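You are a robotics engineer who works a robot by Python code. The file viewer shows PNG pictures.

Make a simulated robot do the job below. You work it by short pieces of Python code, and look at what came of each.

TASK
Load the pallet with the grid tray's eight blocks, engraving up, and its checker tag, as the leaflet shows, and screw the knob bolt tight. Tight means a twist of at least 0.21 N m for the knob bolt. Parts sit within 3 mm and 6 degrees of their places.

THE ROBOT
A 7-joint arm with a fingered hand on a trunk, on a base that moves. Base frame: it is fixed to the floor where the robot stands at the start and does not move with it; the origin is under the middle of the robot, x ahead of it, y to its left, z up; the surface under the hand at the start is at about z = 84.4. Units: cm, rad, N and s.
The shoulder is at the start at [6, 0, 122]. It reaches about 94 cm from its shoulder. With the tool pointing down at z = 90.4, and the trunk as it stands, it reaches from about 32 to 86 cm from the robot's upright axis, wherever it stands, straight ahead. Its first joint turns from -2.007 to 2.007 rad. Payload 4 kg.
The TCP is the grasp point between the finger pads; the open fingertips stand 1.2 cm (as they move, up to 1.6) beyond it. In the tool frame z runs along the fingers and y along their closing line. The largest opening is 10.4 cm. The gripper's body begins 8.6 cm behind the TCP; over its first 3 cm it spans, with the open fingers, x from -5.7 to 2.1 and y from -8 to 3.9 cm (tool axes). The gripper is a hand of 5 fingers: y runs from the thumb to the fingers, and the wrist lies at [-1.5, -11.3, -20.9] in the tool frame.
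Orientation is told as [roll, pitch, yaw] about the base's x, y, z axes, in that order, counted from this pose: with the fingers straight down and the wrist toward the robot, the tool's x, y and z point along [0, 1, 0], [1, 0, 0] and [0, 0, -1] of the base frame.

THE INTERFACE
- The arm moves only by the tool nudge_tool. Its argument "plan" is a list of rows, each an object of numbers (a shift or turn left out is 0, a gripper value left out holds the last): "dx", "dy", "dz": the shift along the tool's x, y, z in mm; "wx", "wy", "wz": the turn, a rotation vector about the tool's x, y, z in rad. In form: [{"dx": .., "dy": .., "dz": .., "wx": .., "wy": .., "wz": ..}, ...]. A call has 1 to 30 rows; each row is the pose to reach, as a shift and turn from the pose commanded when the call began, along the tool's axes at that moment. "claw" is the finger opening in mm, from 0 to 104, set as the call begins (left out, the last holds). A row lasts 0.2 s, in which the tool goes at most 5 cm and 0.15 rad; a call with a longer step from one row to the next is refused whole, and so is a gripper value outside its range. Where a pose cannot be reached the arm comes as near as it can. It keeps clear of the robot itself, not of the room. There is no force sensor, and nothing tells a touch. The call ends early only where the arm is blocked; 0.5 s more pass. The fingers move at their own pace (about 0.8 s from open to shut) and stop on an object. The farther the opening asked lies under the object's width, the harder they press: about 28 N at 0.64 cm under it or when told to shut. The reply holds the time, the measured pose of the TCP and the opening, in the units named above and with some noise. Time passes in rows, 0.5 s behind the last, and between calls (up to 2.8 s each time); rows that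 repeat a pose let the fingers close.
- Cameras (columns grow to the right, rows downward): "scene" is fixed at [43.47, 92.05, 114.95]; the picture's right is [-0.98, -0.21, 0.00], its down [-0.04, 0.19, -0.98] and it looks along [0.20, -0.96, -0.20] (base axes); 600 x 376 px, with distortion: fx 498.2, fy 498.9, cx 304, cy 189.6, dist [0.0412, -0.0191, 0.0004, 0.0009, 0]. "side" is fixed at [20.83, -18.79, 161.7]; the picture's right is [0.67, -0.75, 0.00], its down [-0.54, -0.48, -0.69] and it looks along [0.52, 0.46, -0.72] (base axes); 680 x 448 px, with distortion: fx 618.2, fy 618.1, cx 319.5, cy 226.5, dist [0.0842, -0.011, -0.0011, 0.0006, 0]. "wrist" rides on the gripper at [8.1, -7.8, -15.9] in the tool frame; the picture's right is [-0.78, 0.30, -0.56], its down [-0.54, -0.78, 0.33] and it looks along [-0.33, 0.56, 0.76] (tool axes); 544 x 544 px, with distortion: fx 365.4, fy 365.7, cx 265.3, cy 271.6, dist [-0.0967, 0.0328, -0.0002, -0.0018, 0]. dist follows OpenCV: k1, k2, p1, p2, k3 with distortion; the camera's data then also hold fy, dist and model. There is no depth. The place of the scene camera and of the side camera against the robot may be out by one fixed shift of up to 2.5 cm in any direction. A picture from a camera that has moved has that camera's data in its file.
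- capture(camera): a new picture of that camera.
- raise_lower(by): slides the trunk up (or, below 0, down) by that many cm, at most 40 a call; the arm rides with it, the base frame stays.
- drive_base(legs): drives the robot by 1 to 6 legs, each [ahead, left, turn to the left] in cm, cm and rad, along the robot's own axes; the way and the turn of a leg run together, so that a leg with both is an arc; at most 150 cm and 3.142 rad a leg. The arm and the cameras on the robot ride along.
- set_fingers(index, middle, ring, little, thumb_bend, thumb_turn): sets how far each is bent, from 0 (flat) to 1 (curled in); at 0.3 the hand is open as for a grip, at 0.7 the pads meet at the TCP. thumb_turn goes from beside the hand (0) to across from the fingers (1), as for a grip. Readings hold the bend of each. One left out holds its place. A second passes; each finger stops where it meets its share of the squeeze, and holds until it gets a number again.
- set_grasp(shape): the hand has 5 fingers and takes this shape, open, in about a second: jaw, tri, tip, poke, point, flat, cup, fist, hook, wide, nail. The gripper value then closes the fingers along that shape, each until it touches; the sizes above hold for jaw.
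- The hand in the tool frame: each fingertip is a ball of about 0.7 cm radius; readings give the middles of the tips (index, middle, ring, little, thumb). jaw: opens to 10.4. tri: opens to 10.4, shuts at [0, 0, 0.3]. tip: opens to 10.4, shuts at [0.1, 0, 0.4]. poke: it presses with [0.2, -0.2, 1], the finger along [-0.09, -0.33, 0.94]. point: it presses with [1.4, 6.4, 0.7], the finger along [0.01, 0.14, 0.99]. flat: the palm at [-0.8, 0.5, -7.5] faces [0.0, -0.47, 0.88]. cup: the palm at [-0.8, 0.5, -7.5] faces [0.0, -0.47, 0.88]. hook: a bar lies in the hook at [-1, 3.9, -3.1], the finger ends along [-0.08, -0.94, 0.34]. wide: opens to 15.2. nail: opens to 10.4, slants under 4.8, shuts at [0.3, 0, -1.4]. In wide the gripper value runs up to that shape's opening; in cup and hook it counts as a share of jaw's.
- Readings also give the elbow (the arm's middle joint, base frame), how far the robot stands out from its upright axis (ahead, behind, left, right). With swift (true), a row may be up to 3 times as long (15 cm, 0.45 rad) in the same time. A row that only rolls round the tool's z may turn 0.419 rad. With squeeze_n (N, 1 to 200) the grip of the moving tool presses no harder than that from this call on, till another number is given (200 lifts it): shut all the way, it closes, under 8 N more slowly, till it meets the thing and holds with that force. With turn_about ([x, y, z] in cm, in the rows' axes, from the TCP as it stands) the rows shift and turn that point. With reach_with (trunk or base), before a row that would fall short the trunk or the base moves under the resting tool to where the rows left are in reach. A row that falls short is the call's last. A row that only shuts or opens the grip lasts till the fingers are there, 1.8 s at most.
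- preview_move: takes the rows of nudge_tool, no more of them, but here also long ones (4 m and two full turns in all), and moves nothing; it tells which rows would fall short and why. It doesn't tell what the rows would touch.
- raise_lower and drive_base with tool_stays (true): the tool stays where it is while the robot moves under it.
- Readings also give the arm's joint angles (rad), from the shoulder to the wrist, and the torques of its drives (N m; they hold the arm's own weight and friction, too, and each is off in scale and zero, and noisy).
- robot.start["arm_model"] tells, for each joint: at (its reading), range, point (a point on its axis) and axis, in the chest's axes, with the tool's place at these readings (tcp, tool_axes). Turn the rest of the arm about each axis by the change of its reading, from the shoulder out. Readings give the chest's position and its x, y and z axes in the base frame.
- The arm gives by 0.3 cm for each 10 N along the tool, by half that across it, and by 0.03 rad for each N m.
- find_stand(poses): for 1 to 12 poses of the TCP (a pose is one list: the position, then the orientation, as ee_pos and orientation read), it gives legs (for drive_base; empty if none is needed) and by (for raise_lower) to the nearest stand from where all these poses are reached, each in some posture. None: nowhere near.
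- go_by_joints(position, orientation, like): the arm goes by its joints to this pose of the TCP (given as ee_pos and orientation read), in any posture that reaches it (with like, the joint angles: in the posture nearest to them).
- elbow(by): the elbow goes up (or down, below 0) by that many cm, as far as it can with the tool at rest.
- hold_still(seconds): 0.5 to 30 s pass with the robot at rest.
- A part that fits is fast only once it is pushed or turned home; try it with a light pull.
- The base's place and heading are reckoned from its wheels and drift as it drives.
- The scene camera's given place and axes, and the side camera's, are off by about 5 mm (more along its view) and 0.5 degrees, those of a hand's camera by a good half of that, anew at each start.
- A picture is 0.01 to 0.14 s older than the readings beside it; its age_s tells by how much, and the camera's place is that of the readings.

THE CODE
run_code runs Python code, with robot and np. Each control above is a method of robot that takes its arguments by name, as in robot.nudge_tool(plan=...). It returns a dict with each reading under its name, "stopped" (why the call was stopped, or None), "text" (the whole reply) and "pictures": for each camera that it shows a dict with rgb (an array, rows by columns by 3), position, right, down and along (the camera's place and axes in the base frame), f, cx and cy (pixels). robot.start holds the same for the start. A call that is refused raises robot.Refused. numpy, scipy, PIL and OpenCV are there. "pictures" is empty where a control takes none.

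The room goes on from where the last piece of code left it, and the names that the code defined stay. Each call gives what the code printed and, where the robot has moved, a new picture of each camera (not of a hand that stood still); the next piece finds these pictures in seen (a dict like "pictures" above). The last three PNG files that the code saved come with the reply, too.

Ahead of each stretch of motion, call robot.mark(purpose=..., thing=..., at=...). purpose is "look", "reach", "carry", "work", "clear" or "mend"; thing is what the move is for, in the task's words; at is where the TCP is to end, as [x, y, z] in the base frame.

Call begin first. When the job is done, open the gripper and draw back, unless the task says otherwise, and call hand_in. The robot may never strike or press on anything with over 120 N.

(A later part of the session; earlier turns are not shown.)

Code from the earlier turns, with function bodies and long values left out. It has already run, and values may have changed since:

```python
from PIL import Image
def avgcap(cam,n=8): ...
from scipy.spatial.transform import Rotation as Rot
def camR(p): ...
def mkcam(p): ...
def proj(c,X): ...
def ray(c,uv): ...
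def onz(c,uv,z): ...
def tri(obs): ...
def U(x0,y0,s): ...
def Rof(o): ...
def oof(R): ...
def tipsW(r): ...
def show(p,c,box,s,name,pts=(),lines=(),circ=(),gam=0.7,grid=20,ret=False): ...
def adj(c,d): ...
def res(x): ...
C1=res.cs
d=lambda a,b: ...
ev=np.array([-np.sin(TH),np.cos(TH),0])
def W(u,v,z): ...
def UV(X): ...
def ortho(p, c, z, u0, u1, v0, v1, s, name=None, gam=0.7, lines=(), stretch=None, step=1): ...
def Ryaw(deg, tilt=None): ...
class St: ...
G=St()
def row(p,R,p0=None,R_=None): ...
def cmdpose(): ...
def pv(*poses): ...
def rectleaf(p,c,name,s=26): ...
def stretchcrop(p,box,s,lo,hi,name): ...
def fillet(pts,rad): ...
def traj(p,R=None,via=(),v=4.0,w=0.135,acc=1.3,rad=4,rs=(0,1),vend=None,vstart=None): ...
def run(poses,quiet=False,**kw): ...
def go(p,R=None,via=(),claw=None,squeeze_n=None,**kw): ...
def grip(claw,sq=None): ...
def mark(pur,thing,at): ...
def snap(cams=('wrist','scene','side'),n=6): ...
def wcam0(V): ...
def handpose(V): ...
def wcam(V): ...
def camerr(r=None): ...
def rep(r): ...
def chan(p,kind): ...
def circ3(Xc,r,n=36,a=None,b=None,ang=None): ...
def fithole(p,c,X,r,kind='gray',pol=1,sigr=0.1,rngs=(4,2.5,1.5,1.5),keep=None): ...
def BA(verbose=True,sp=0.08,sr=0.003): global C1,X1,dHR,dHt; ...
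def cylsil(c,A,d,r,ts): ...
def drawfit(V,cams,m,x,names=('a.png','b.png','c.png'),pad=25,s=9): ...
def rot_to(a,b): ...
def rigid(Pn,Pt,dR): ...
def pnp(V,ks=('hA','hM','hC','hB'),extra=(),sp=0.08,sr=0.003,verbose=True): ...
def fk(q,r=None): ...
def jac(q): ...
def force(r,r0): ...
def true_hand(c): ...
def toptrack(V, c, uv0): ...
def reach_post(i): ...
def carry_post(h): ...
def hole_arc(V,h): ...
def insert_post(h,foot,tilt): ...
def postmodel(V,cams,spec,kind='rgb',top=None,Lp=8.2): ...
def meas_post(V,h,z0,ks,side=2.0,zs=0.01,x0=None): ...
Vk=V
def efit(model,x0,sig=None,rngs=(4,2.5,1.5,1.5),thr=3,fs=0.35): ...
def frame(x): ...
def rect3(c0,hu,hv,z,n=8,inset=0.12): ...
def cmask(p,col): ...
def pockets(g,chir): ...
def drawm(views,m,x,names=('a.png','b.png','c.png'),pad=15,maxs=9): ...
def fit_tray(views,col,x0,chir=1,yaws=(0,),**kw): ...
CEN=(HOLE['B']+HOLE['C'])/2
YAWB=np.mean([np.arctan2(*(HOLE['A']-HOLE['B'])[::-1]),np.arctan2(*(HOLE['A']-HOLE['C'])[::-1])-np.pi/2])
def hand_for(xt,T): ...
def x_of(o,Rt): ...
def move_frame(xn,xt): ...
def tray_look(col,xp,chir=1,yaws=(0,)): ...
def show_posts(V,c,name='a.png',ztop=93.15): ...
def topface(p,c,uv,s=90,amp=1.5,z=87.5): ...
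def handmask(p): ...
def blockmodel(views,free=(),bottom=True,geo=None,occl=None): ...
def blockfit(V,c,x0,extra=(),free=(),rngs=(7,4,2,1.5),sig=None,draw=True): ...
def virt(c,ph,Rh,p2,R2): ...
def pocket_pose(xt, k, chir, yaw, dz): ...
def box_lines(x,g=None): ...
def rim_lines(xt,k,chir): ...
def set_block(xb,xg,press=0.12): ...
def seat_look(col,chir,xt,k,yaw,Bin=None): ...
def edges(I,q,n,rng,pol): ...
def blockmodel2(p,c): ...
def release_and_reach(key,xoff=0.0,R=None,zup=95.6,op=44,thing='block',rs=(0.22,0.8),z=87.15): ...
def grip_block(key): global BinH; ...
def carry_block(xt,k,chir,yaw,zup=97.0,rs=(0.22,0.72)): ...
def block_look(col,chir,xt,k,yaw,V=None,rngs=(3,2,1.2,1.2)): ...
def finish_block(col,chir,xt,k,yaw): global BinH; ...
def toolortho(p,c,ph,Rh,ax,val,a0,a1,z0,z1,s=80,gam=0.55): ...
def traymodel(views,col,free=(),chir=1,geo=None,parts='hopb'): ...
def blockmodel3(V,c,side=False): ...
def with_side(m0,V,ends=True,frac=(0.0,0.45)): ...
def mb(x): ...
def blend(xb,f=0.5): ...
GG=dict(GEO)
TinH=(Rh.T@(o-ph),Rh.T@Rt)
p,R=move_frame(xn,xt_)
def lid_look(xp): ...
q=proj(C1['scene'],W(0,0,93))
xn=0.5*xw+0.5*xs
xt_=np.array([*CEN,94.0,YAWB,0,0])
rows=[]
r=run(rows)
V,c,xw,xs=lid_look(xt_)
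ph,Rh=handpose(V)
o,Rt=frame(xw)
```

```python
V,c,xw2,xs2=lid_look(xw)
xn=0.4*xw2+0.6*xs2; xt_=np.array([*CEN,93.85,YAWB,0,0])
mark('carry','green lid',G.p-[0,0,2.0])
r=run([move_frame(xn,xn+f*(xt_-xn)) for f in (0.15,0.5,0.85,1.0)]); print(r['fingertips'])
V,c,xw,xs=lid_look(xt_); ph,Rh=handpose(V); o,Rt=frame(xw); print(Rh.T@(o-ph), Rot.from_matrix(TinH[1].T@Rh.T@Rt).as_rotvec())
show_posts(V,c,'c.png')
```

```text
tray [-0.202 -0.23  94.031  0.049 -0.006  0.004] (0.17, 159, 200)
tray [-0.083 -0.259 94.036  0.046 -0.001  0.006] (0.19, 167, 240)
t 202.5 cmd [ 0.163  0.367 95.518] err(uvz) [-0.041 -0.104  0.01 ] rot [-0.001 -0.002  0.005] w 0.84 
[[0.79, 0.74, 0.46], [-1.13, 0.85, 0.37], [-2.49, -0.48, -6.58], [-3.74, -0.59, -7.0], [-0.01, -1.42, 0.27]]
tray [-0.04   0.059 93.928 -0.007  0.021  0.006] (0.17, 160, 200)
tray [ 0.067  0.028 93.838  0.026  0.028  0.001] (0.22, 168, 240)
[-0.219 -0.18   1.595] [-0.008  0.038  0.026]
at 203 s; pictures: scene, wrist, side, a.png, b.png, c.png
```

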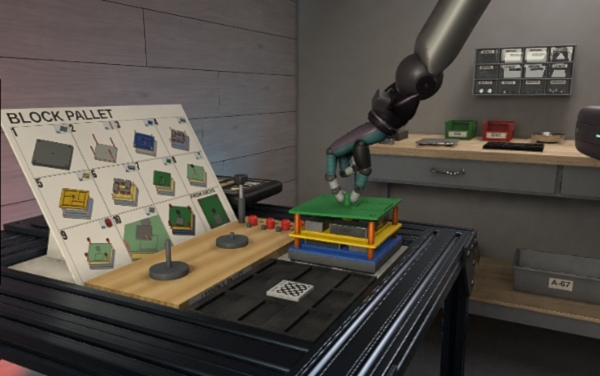

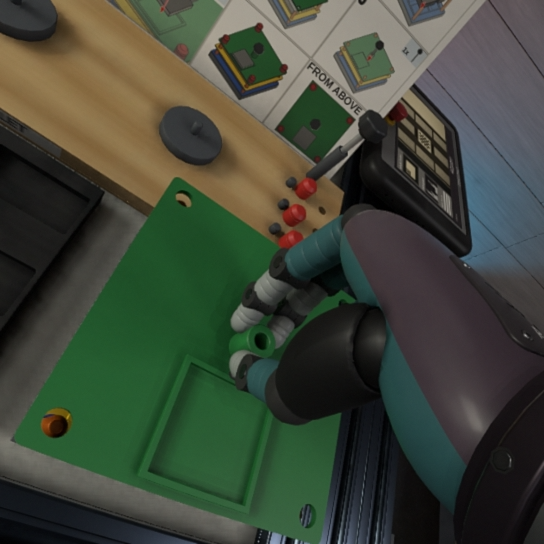

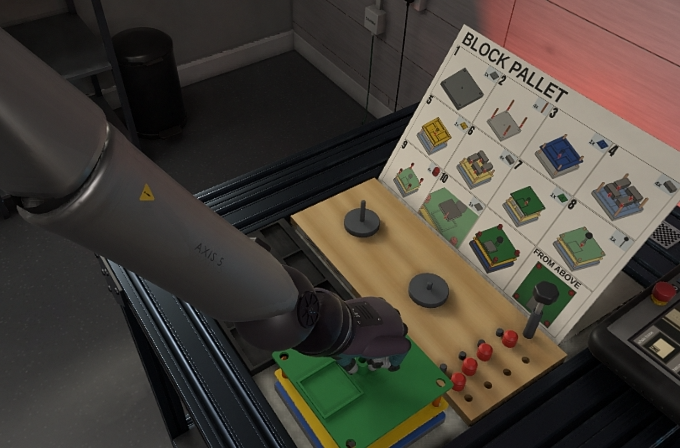

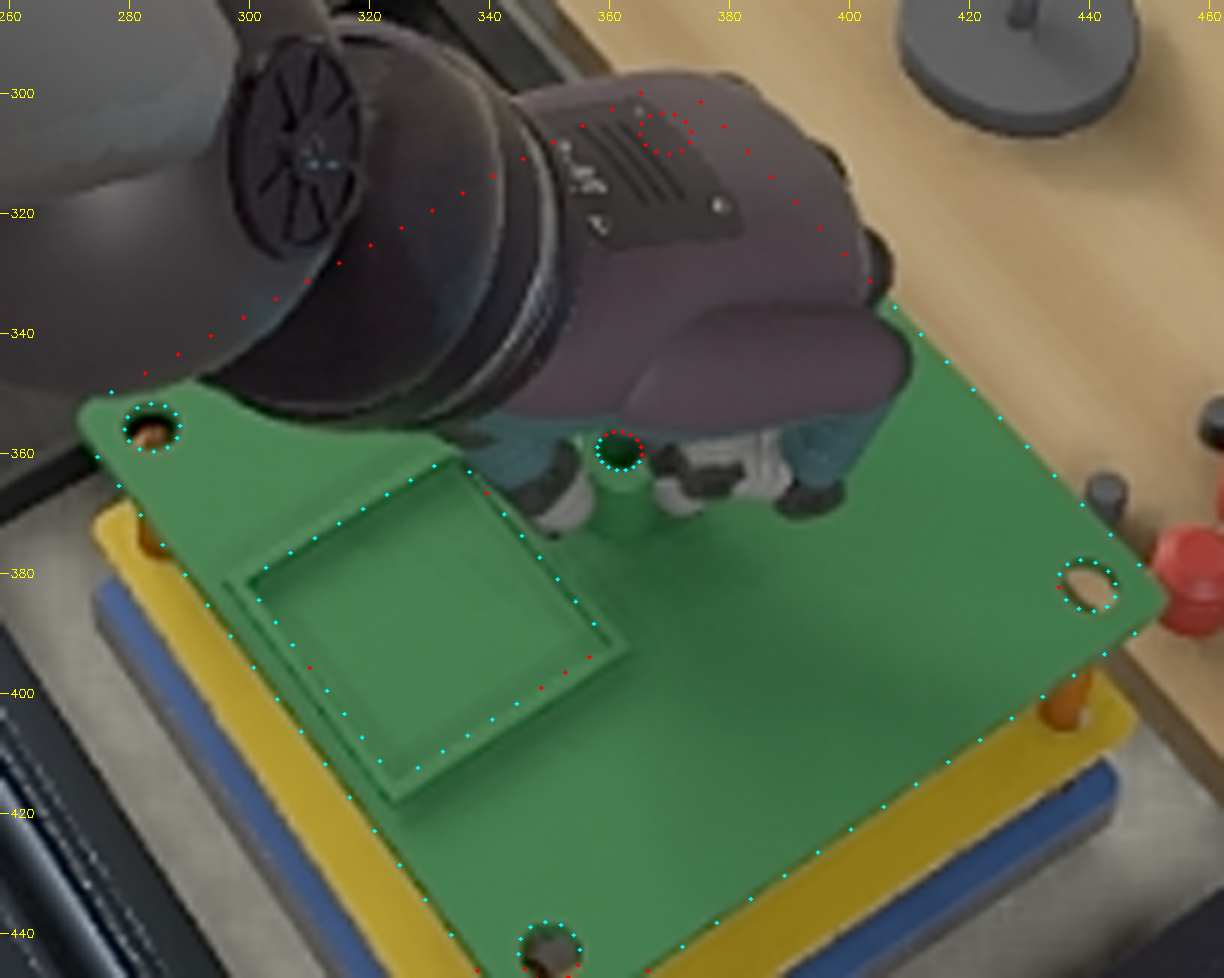

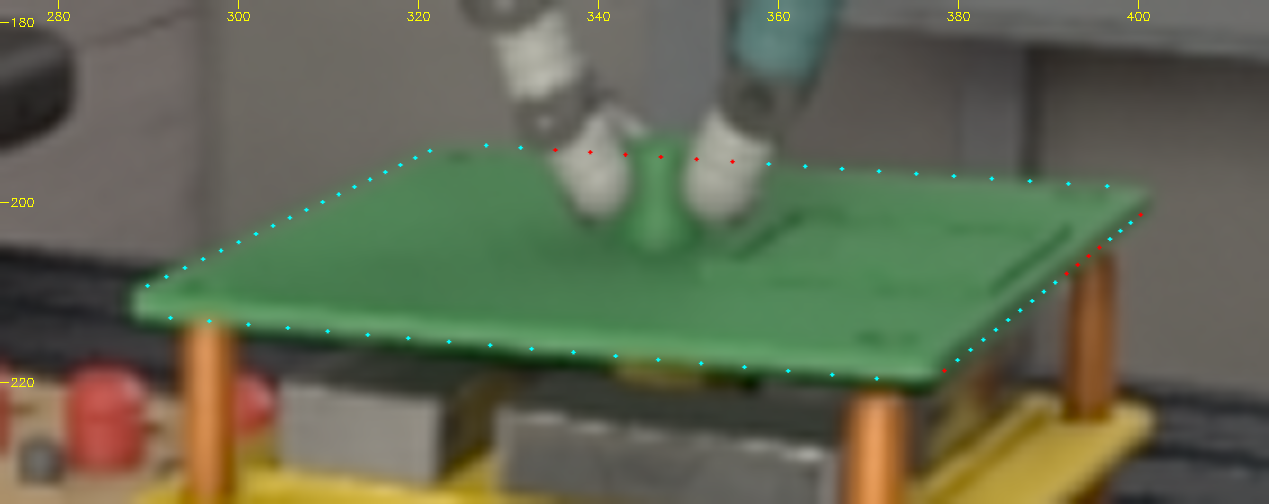

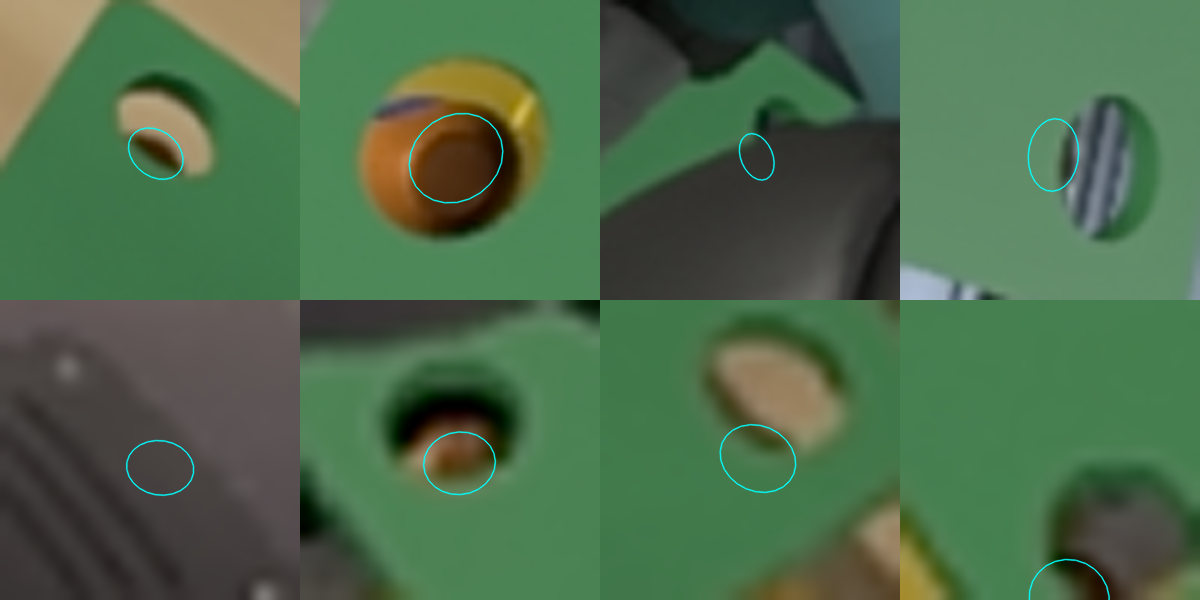

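```python
xn=0.5*xw+0.5*xs; xn[4]*=0.7
r0=G.r
r=run([move_frame(xn,np.array([CEN[0],CEN[1],z,YAWB,0,0])) for z in (93.75,93.62,93.5,93.38,93.25,93.1)]); print(force(r,r0)[0],r['fingertips'])
V,c,xw,xs=lid_look(np.array([*CEN,93.1,YAWB,0,0])); ph,Rh=handpose(V); o,Rt=frame(xw); print(Rh.T@(o-ph), Rot.from_matrix(TinH[1].T@Rh.T@Rt).as_rotvec())
show_posts(V,c,'c.png')
```

```text
t 204.3 cmd [ 0.103  0.28  94.738] err(uvz) [ 0.053 -0.518 -0.042] rot [ 0.001  0.    -0.005] w 0.74 
[-1.238  6.838  1.357] [[0.96, 1.08, 0.49], [-0.93, 0.37, 0.1], [-2.49, -0.48, -6.58], [-3.74, -0.59, -7.0], [-0.3, -1.29, 0.19]]
tray [-0.05   0.19  93.185 -0.013  0.036  0.015] (0.14, 163, 200)
tray [-0.031  0.109 93.2   -0.014  0.035  0.019] (0.15, 135, 240)
[ 0.399 -0.272  1.508] [-0.023  0.067  0.043]
at 204 s; pictures: scene, wrist, side, a.png, b.png, c.png
```

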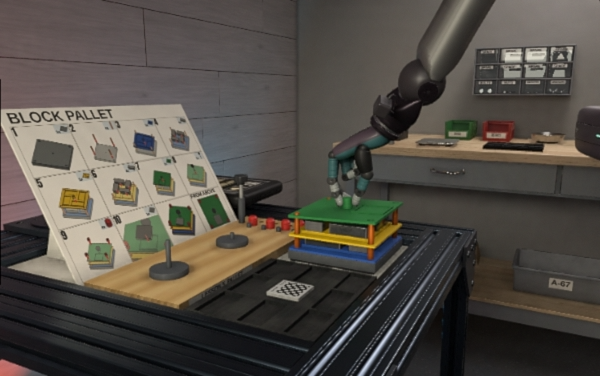

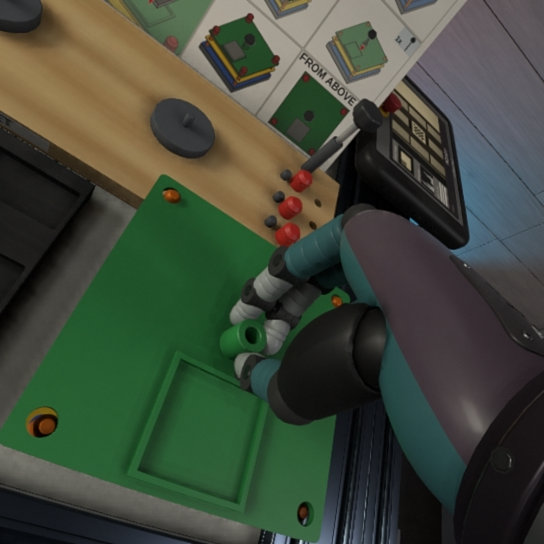

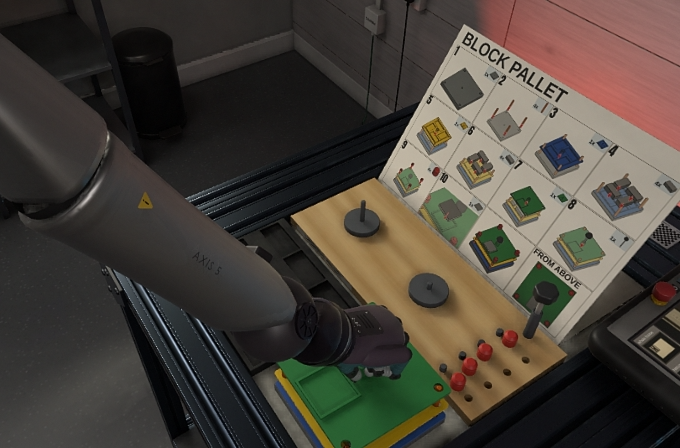

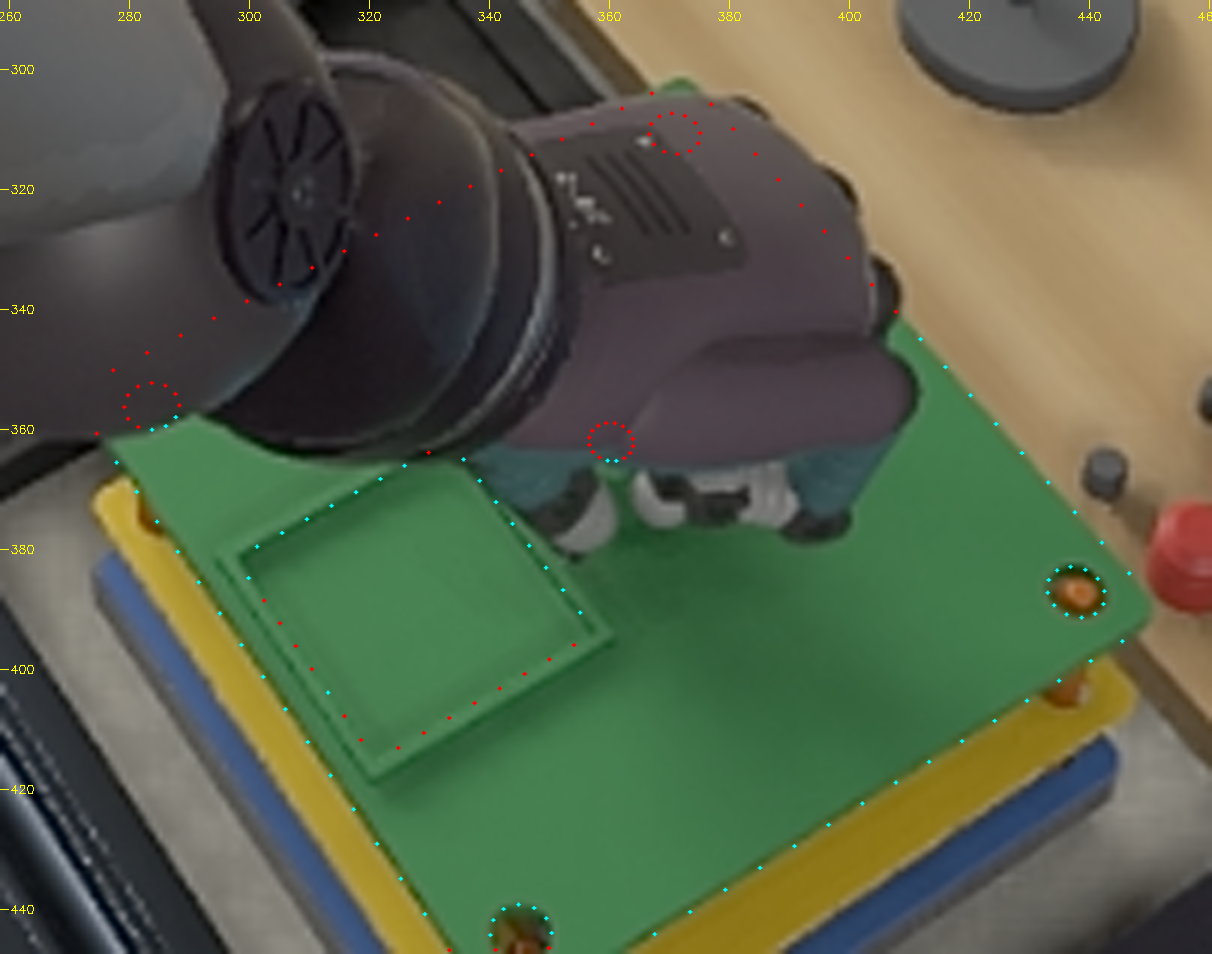

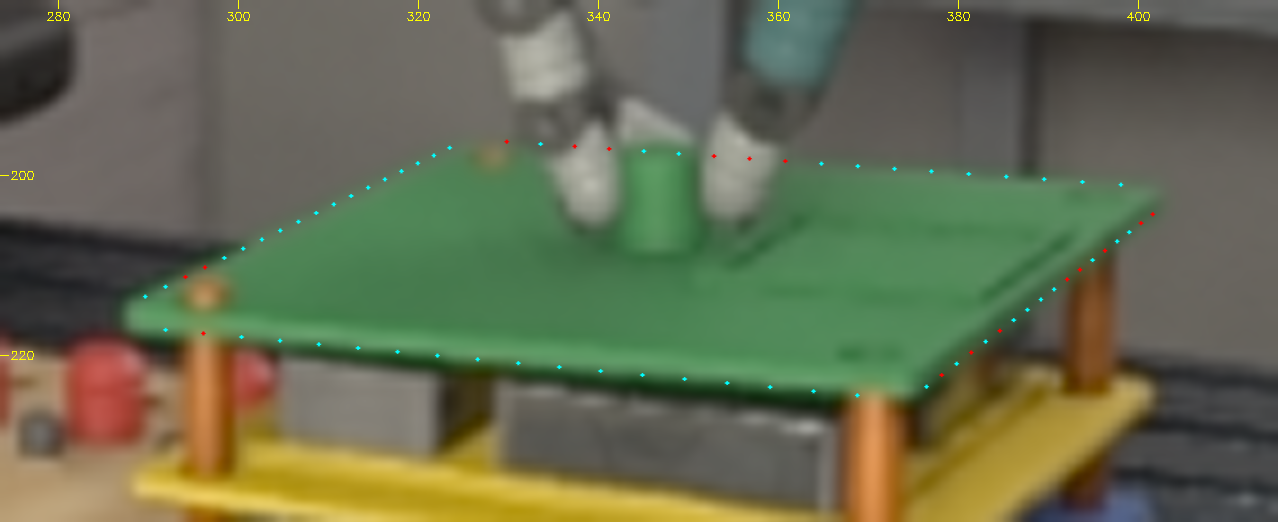

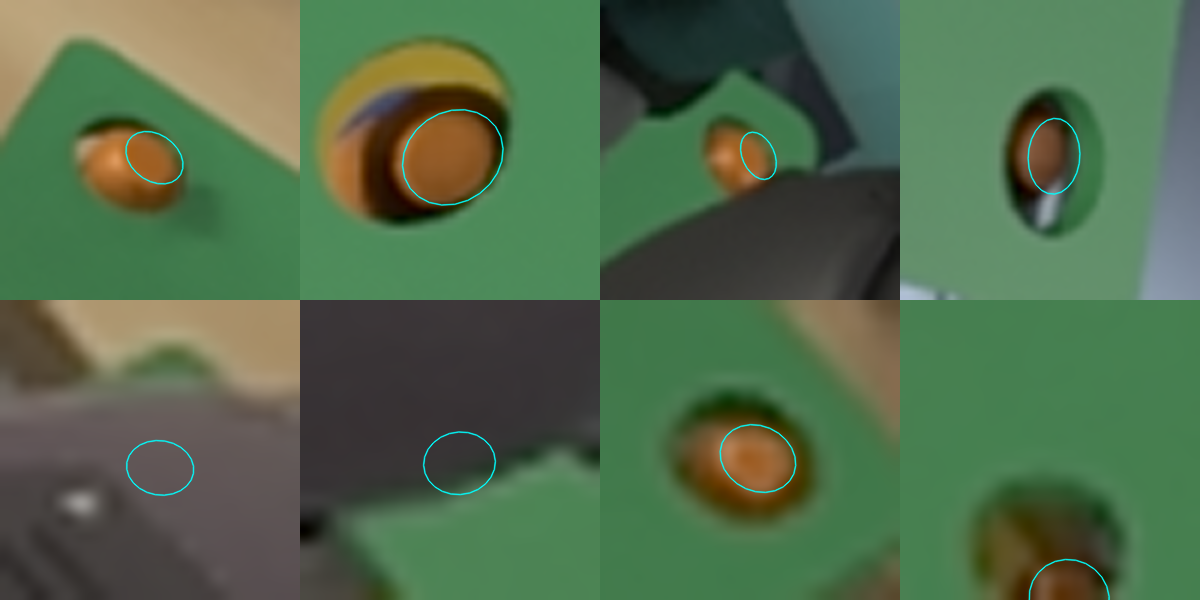

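```python
p0=G.p.copy(); R0=G.R.copy(); r1=G.r
rows=[(p0-0.15*f*ev+[0,0,-d],R0) for f,d in ((0.5,0.15),(1,0.45),(1,0.8),(1,1.05),(1,1.17))]
r=run(rows,squeeze_n=7); print(force(r,r0)[0],r['fingertips'])
V,c,xw,xs=lid_look(np.array([*CEN,92.05,YAWB,0,0])); ph,Rh=handpose(V); o,Rt=frame(xw); print(Rh.T@(o-ph))
show_posts(V,c,'c.png')
```

```text
t 205.8 cmd [ 0.103  0.13  93.568] err(uvz) [ 0.155 -0.25   0.439] rot [ 0.001 -0.002 -0.004] w 0.87 
[ 0.674  4.63  -8.506] [[0.84, 1.08, 0.43], [-0.94, 0.5, 0.17], [-2.49, -0.48, -6.58], [-3.74, -0.59, -7.0], [-0.21, -1.39, 0.21]]
tray [ 0.023  0.254 92.613 -0.008  0.102  0.005] (0.13, 149, 200)
tray [ 0.02   0.065 92.531 -0.009  0.101  0.004] (0.12, 112, 240)
[ 0.346 -0.298  1.389]
at 206 s; pictures: scene, wrist, side, a.png, b.png, c.png
```

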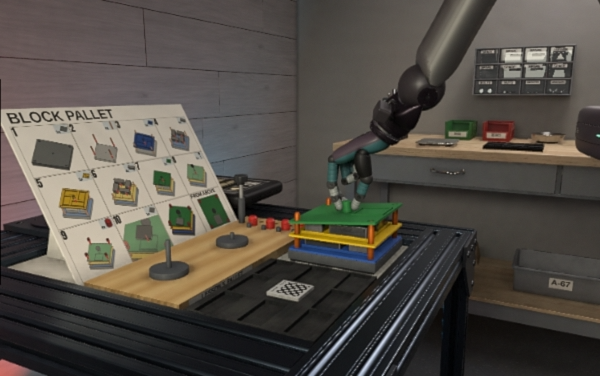

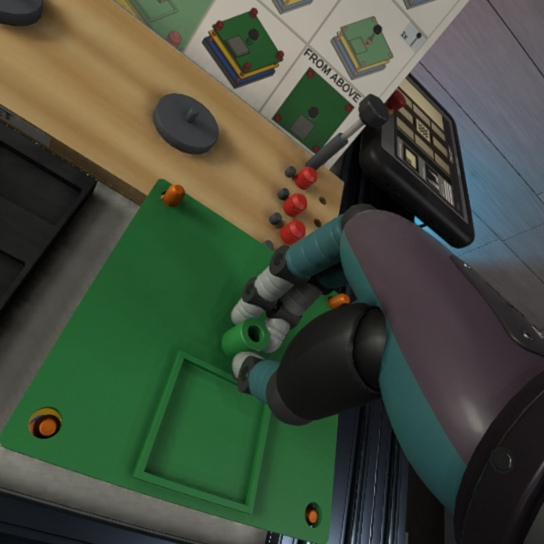

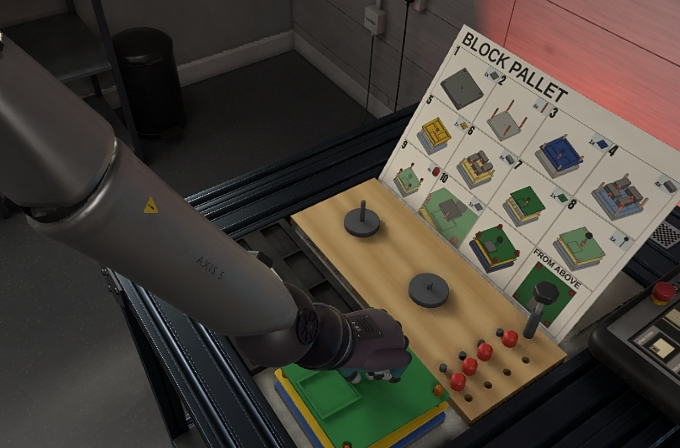

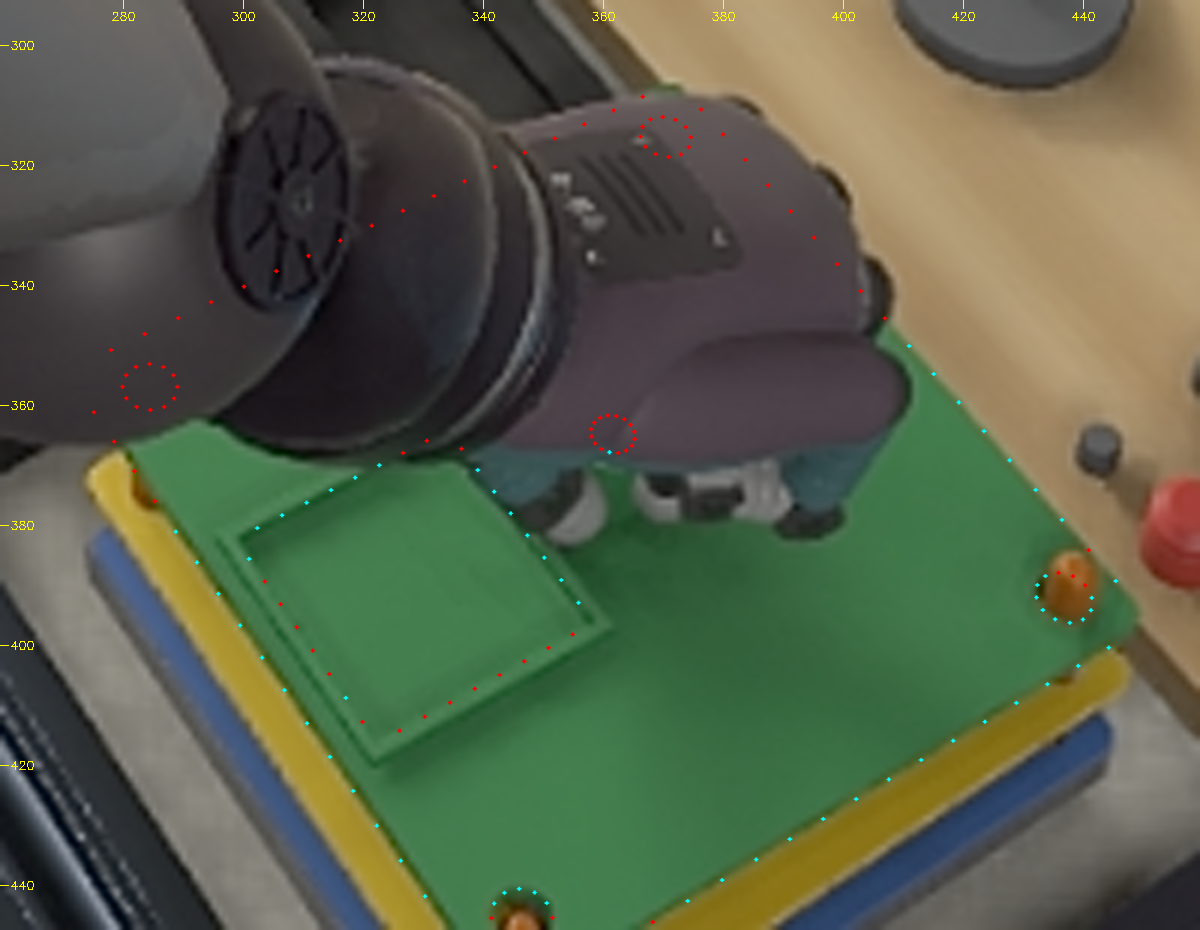

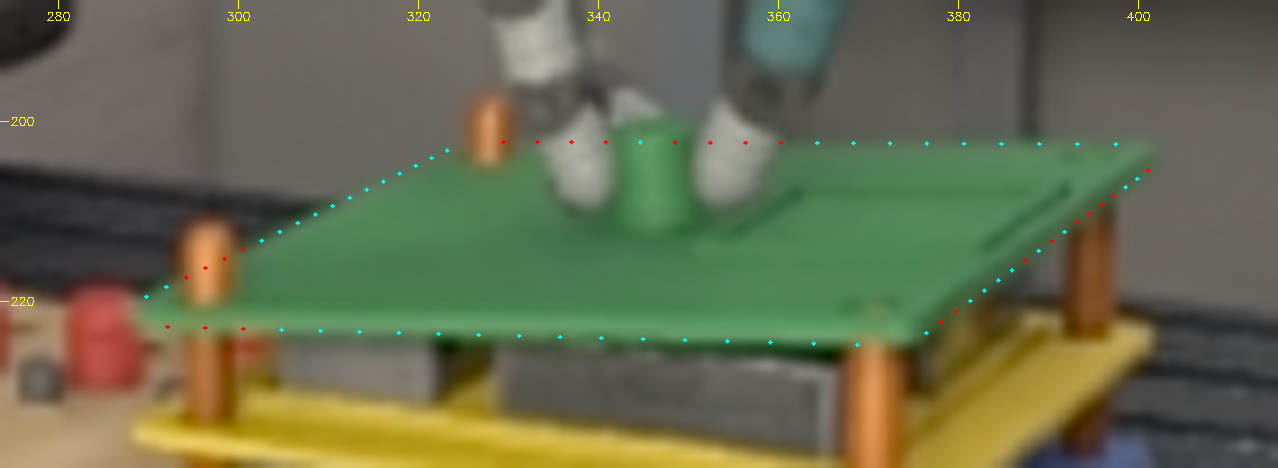

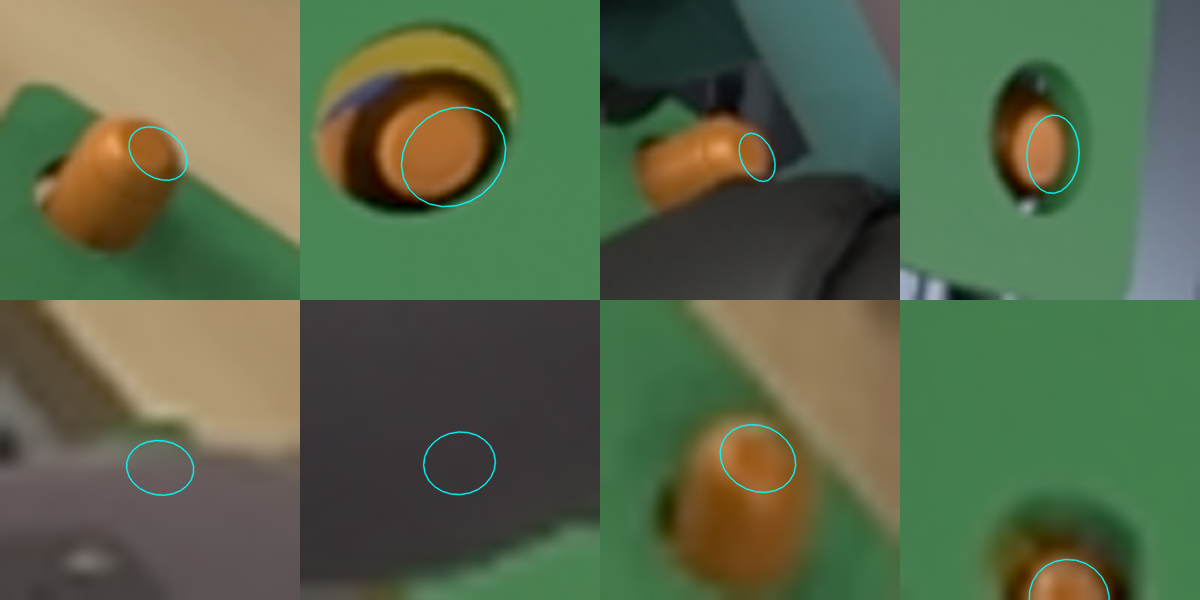

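```python
mark('mend','green lid',G.p)
r=grip(28); print(force(r,r0)[0],r['fingertips'])
V,c,xw,xs=lid_look(np.array([*CEN,92.2,YAWB,0.03,0])); ph,Rh=handpose(V); o,Rt=frame(xw); print(Rh.T@(o-ph))
show_posts(V,c,'c.png')
```

```text
t 207.3 cmd [ 0.103  0.13  93.568] err(uvz) [ 0.053 -0.088 -0.12 ] rot [0.002 0.001 0.002] w 2.96 
[-1.856 -0.184  1.971] [[0.94, 2.07, 0.43], [-0.86, 2.05, 0.31], [-2.45, -0.6, -5.7], [-3.63, -0.87, -6.31], [-0.05, -2.16, 0.35]]
tray [-0.032  0.078 91.969 -0.003 -0.005  0.005] (0.17, 134, 200)
tray [-0.031  0.033 91.987 -0.005 -0.004  0.004] (0.19, 113, 240)
[ 0.009 -0.232  1.473]
at 207 s; pictures: scene, wrist, side, a.png, b.png, c.png
```

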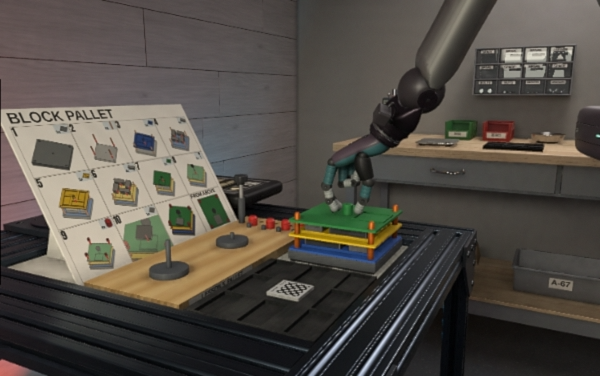

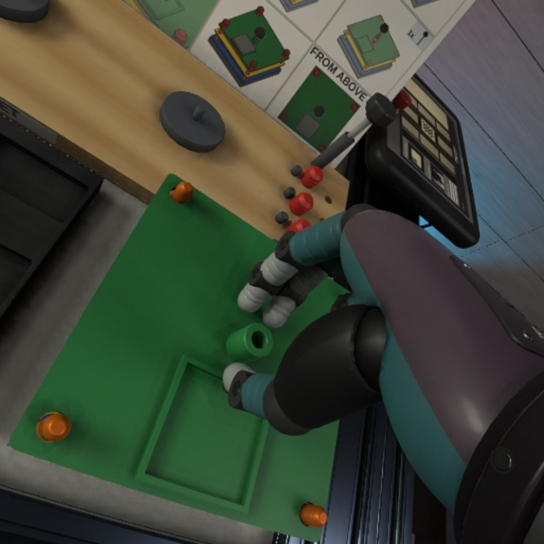

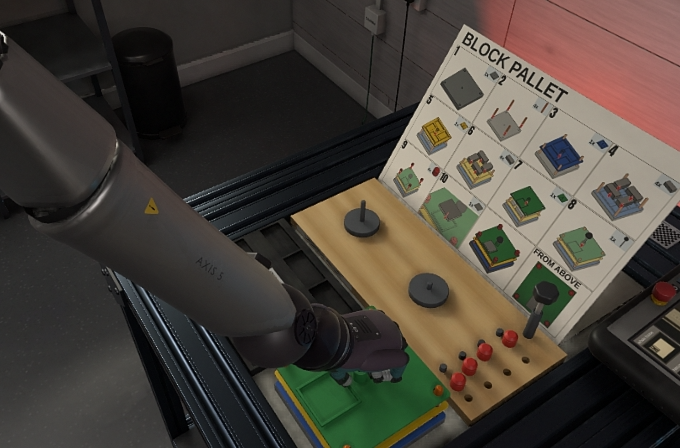

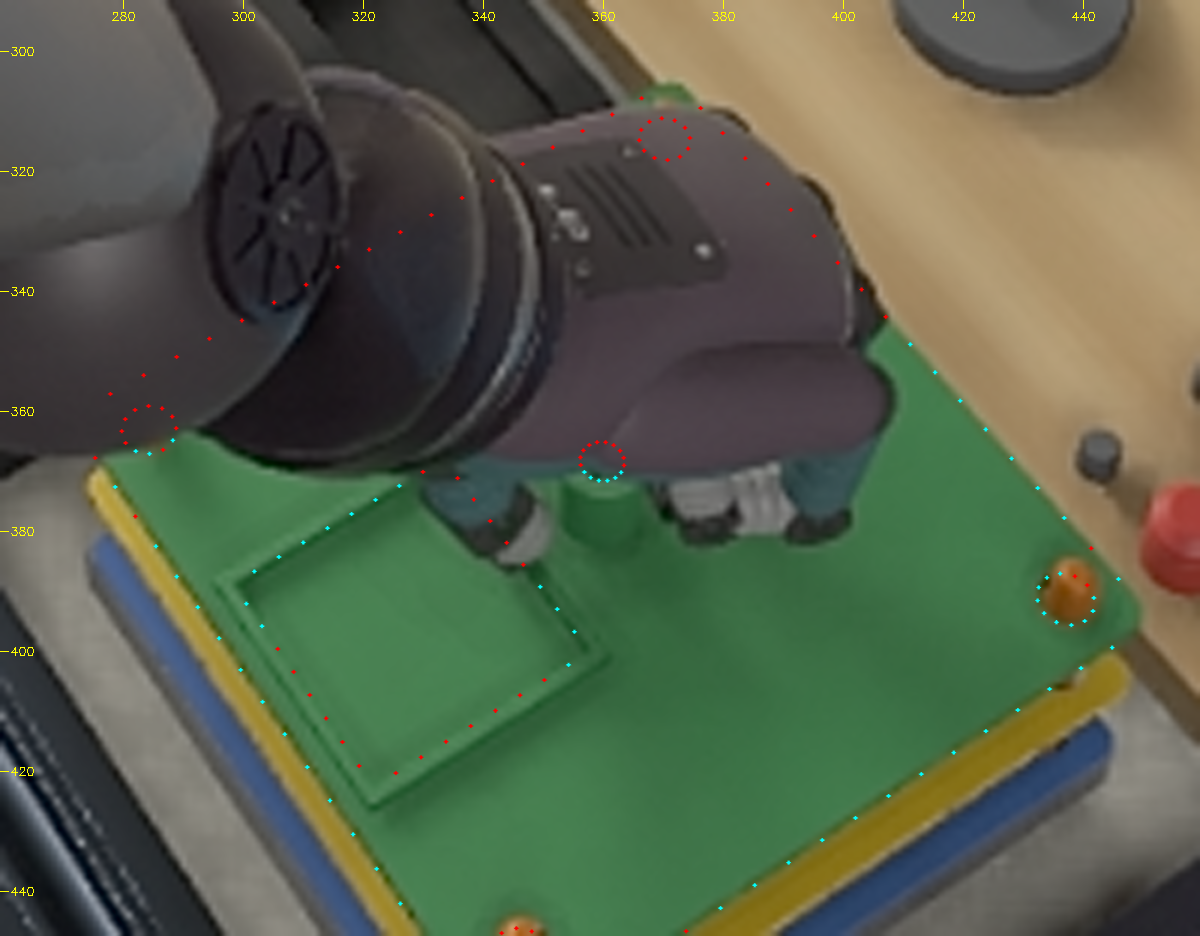

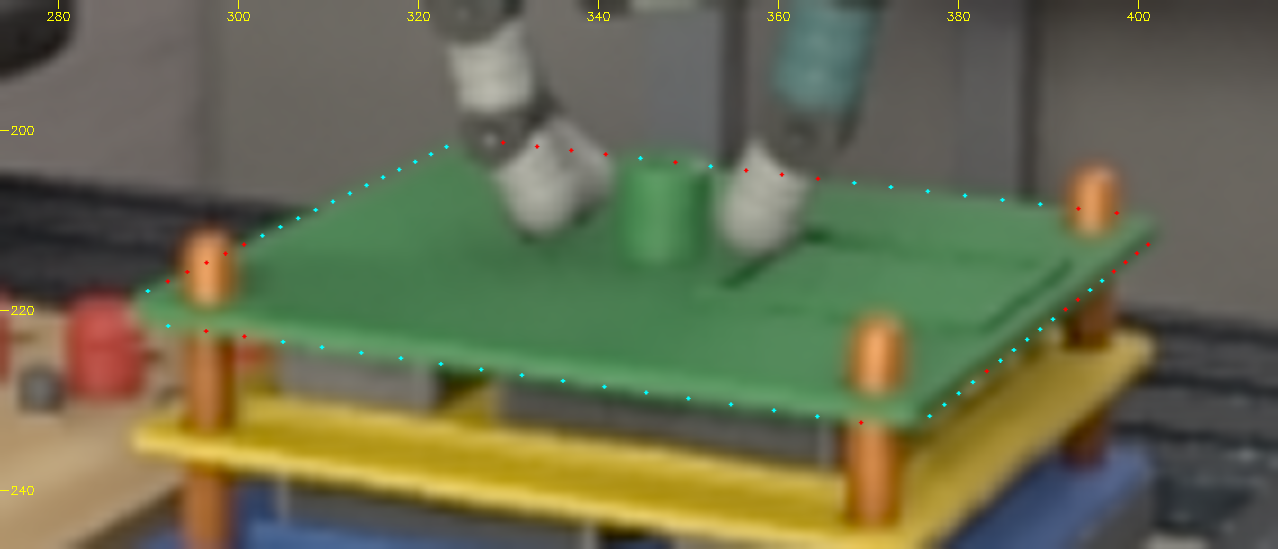

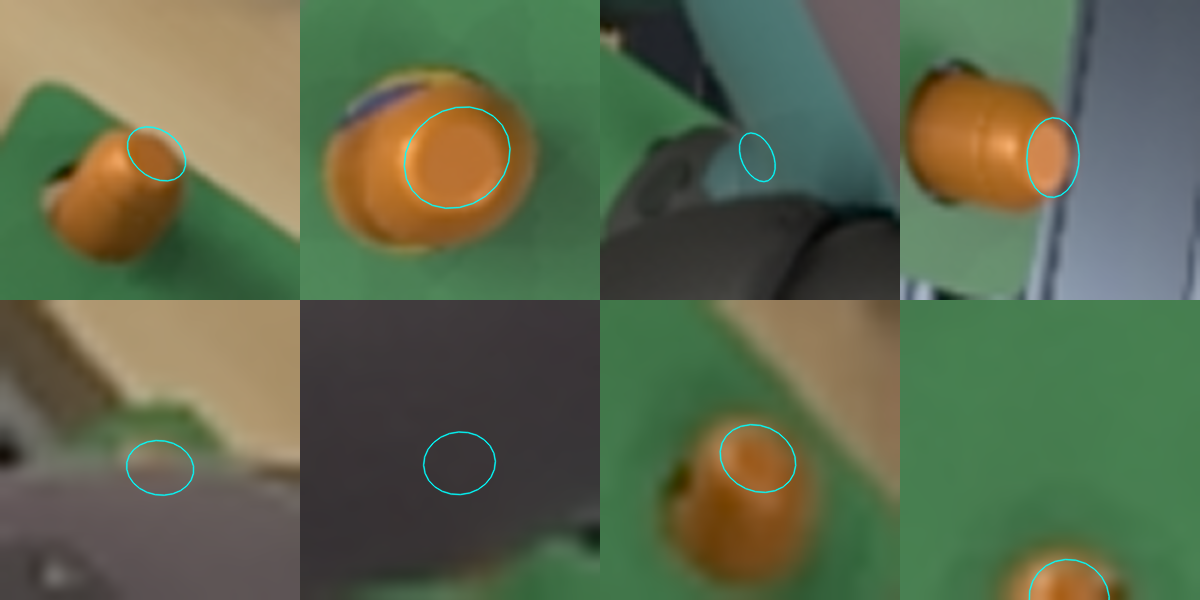

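```python
LT=np.array([-0.03,0.03,91.98,-0.005,0,0])
V=snap(n=20); c=wcam(V); Vl=V
K=W(26.24,-4.88,96.47)
ims=[]
for p_,c_,hw,s in ((V['wrist'],c,22,12),(V['side'],C1['side'],22,12),(V['scene'],C1['scene'],22,12)):
    q=proj(c_,K-[0,0,1.5]); ims.append(show(p_,c_,(int(q[0])-hw,int(q[1])-hw,int(q[0])+hw,int(q[1])+hw),s,None,pts=[K],gam=0.45,ret=True))
Image.fromarray(np.hstack(ims)).save('a.png')
ck=wcam(Vk); q=proj(ck,K); print(q,UV(ck['C']))
show(Vk['wrist'],ck,(q[0]-70,q[1]-50,q[0]+50,q[1]+70),9,'b.png',pts=[K],gam=0.45)
q=proj(C1['side'],K); show(V['side'],C1['side'],(q[0]-35,q[1]-20,q[0]+25,q[1]+55),15,'c.png',pts=[K],gam=0.45)
```

```text
[226.973 265.346] [ 23.843   3.382 108.197]
at 207 s; pictures: a.png, b.png, c.png
```

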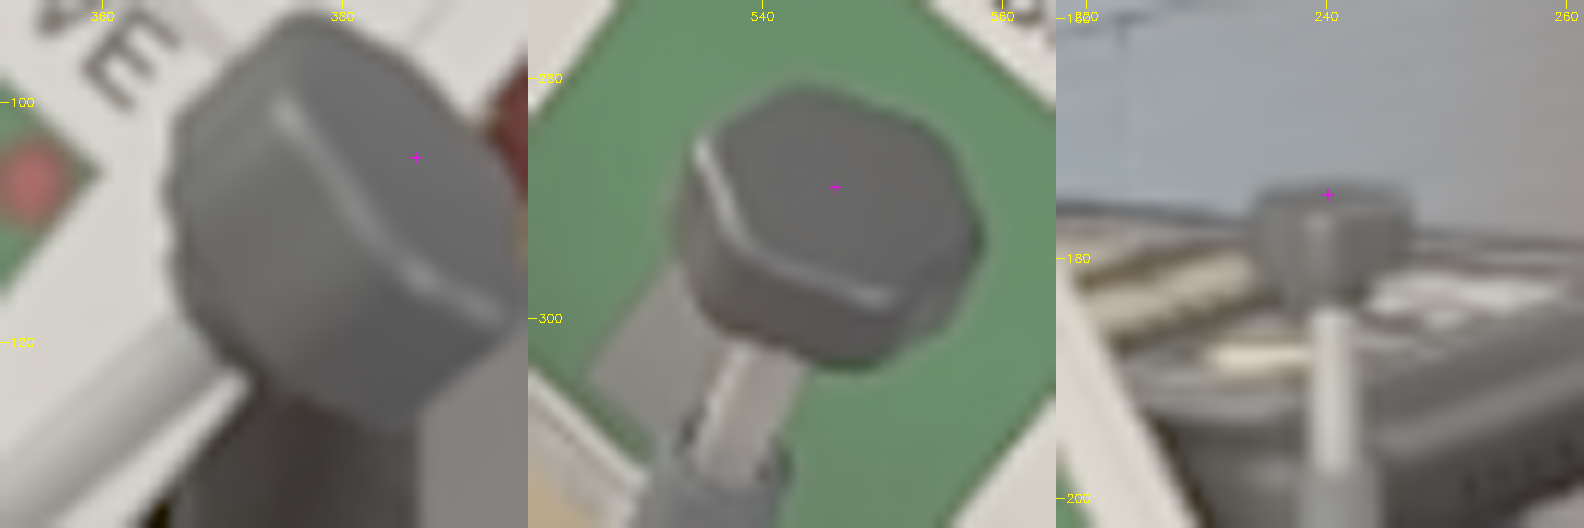

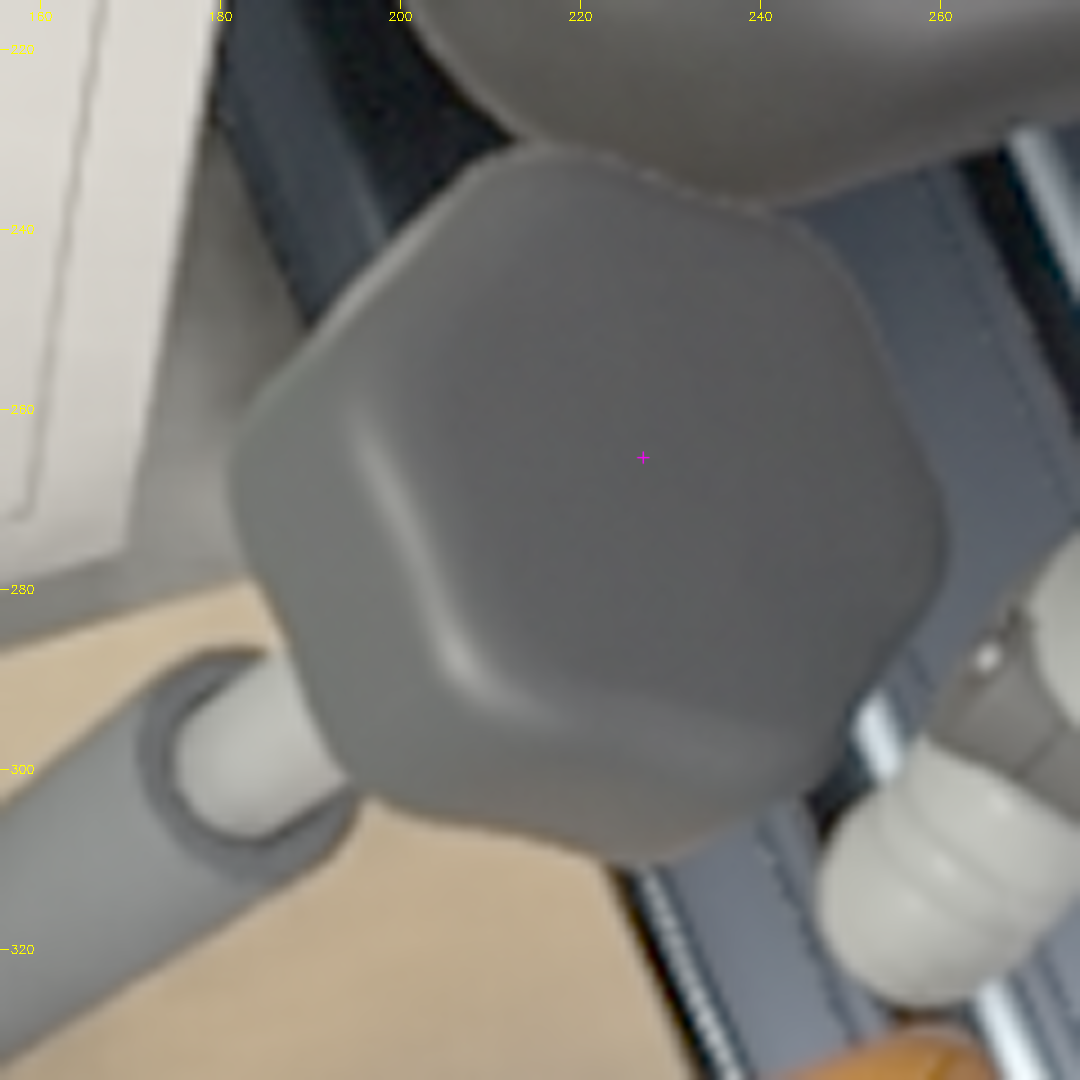

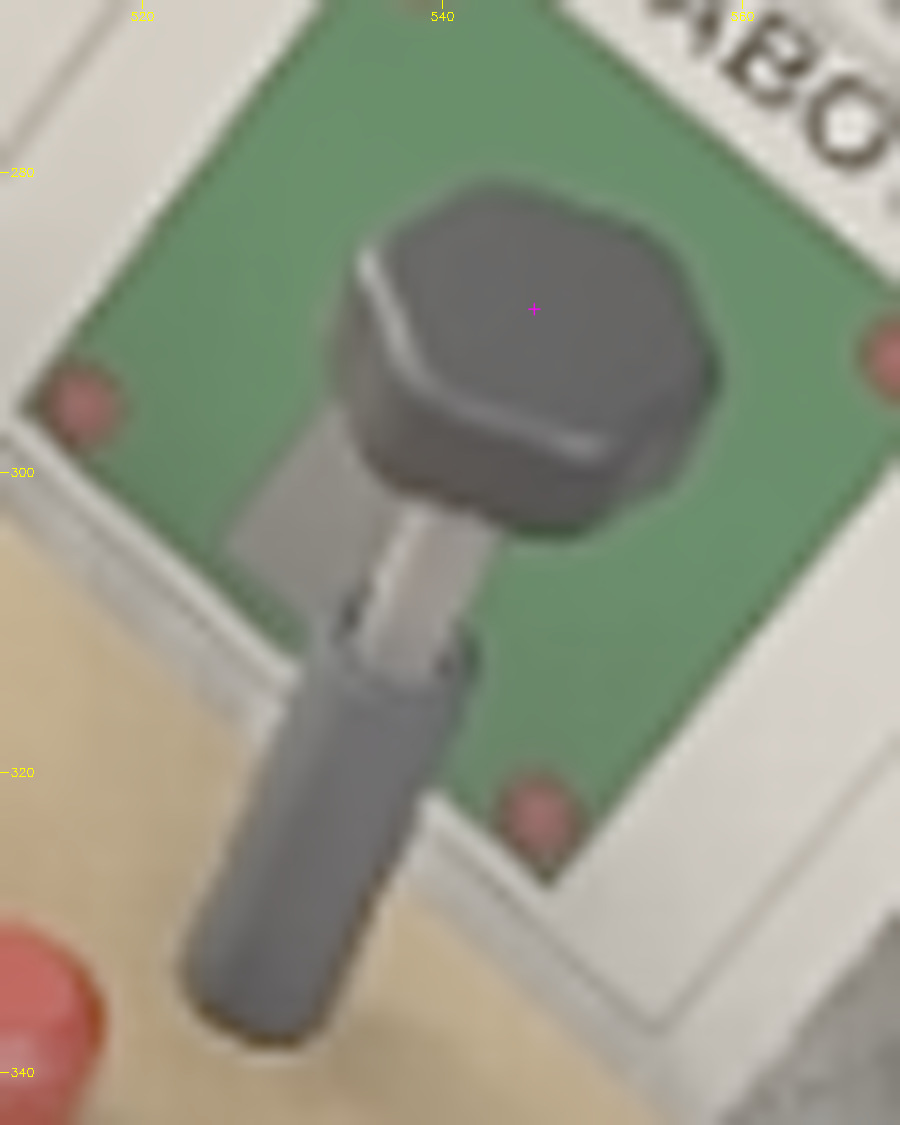

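```python
def lobes(r0,a,ph,n=48):
    t=np.arange(n)*2*np.pi/n; r=r0+a*np.cos(6*(t-ph)); dr=-6*a*np.sin(6*(t-ph))
    P=np.c_[r*np.cos(t),r*np.sin(t),0*t]; T=np.c_[dr*np.cos(t)-r*np.sin(t),dr*np.sin(t)+r*np.cos(t),0*t]; T/=np.linalg.norm(T,axis=1)[:,None]
    return P,T,np.c_[T[:,1],-T[:,0],0*t]
KG=dict(r0=1.62,a=0.08,zt=-0.1,zb=-1.35)
def knobmodel(views,free=(),masks=None):
    ch={}
    def m(x):
        g=dict(KG); g.update(zip(free,x[6:])); o,R=frame(x); out=[]
        for i,(p,c) in enumerate(views):
            P,T,N=lobes(g['r0'],g['a'],0); cl=R.T@(c['C']-o); d=cl[:2]/np.linalg.norm(cl[:2])
            far,near=ch.setdefault(i,(N[:,:2]@d<-0.25,N[:,:2]@d>0.25))
            M=None if masks is None else masks[i]
            out.append((p['f32'],c,o+(P[far]+[0,0,g['zt']])@R.T,T[far]@R.T,N[far]@R.T,0,M,0))
            out.append((p['f32'],c,o+(P[near]+[0,0,g['zb']])@R.T,T[near]@R.T,N[near]@R.T,0,M,0))
        return out
    return m
for q in [(215,231),(246,240),(261,274),(243,300),(208,292),(196,260)]:
    X=UV(onz(ck,np.array(q,float),96.35)); d=X[:2]-[26.24,-4.88]; print(X,np.hypot(*d),np.degrees(np.arctan2(d[1],d[0]))%60)
```

```text
[27.775 -5.097 96.35 ] 1.5500184969292592 51.93528345787472
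[27.086 -6.401 96.35 ] 1.7402434648286824 59.07445305522785
[25.487 -6.395 96.35 ] 1.6912611558301105 3.5735019082233066
[24.738 -5.007 96.35 ] 1.507023845803422 4.817926180896336
[25.496 -3.68  96.35 ] 1.4124020597959008 1.804047568472555
[26.809 -3.743 96.35 ] 1.2717823614064252 3.4269382091633958
at 207 s; pictures: none, as the robot has not moved
```

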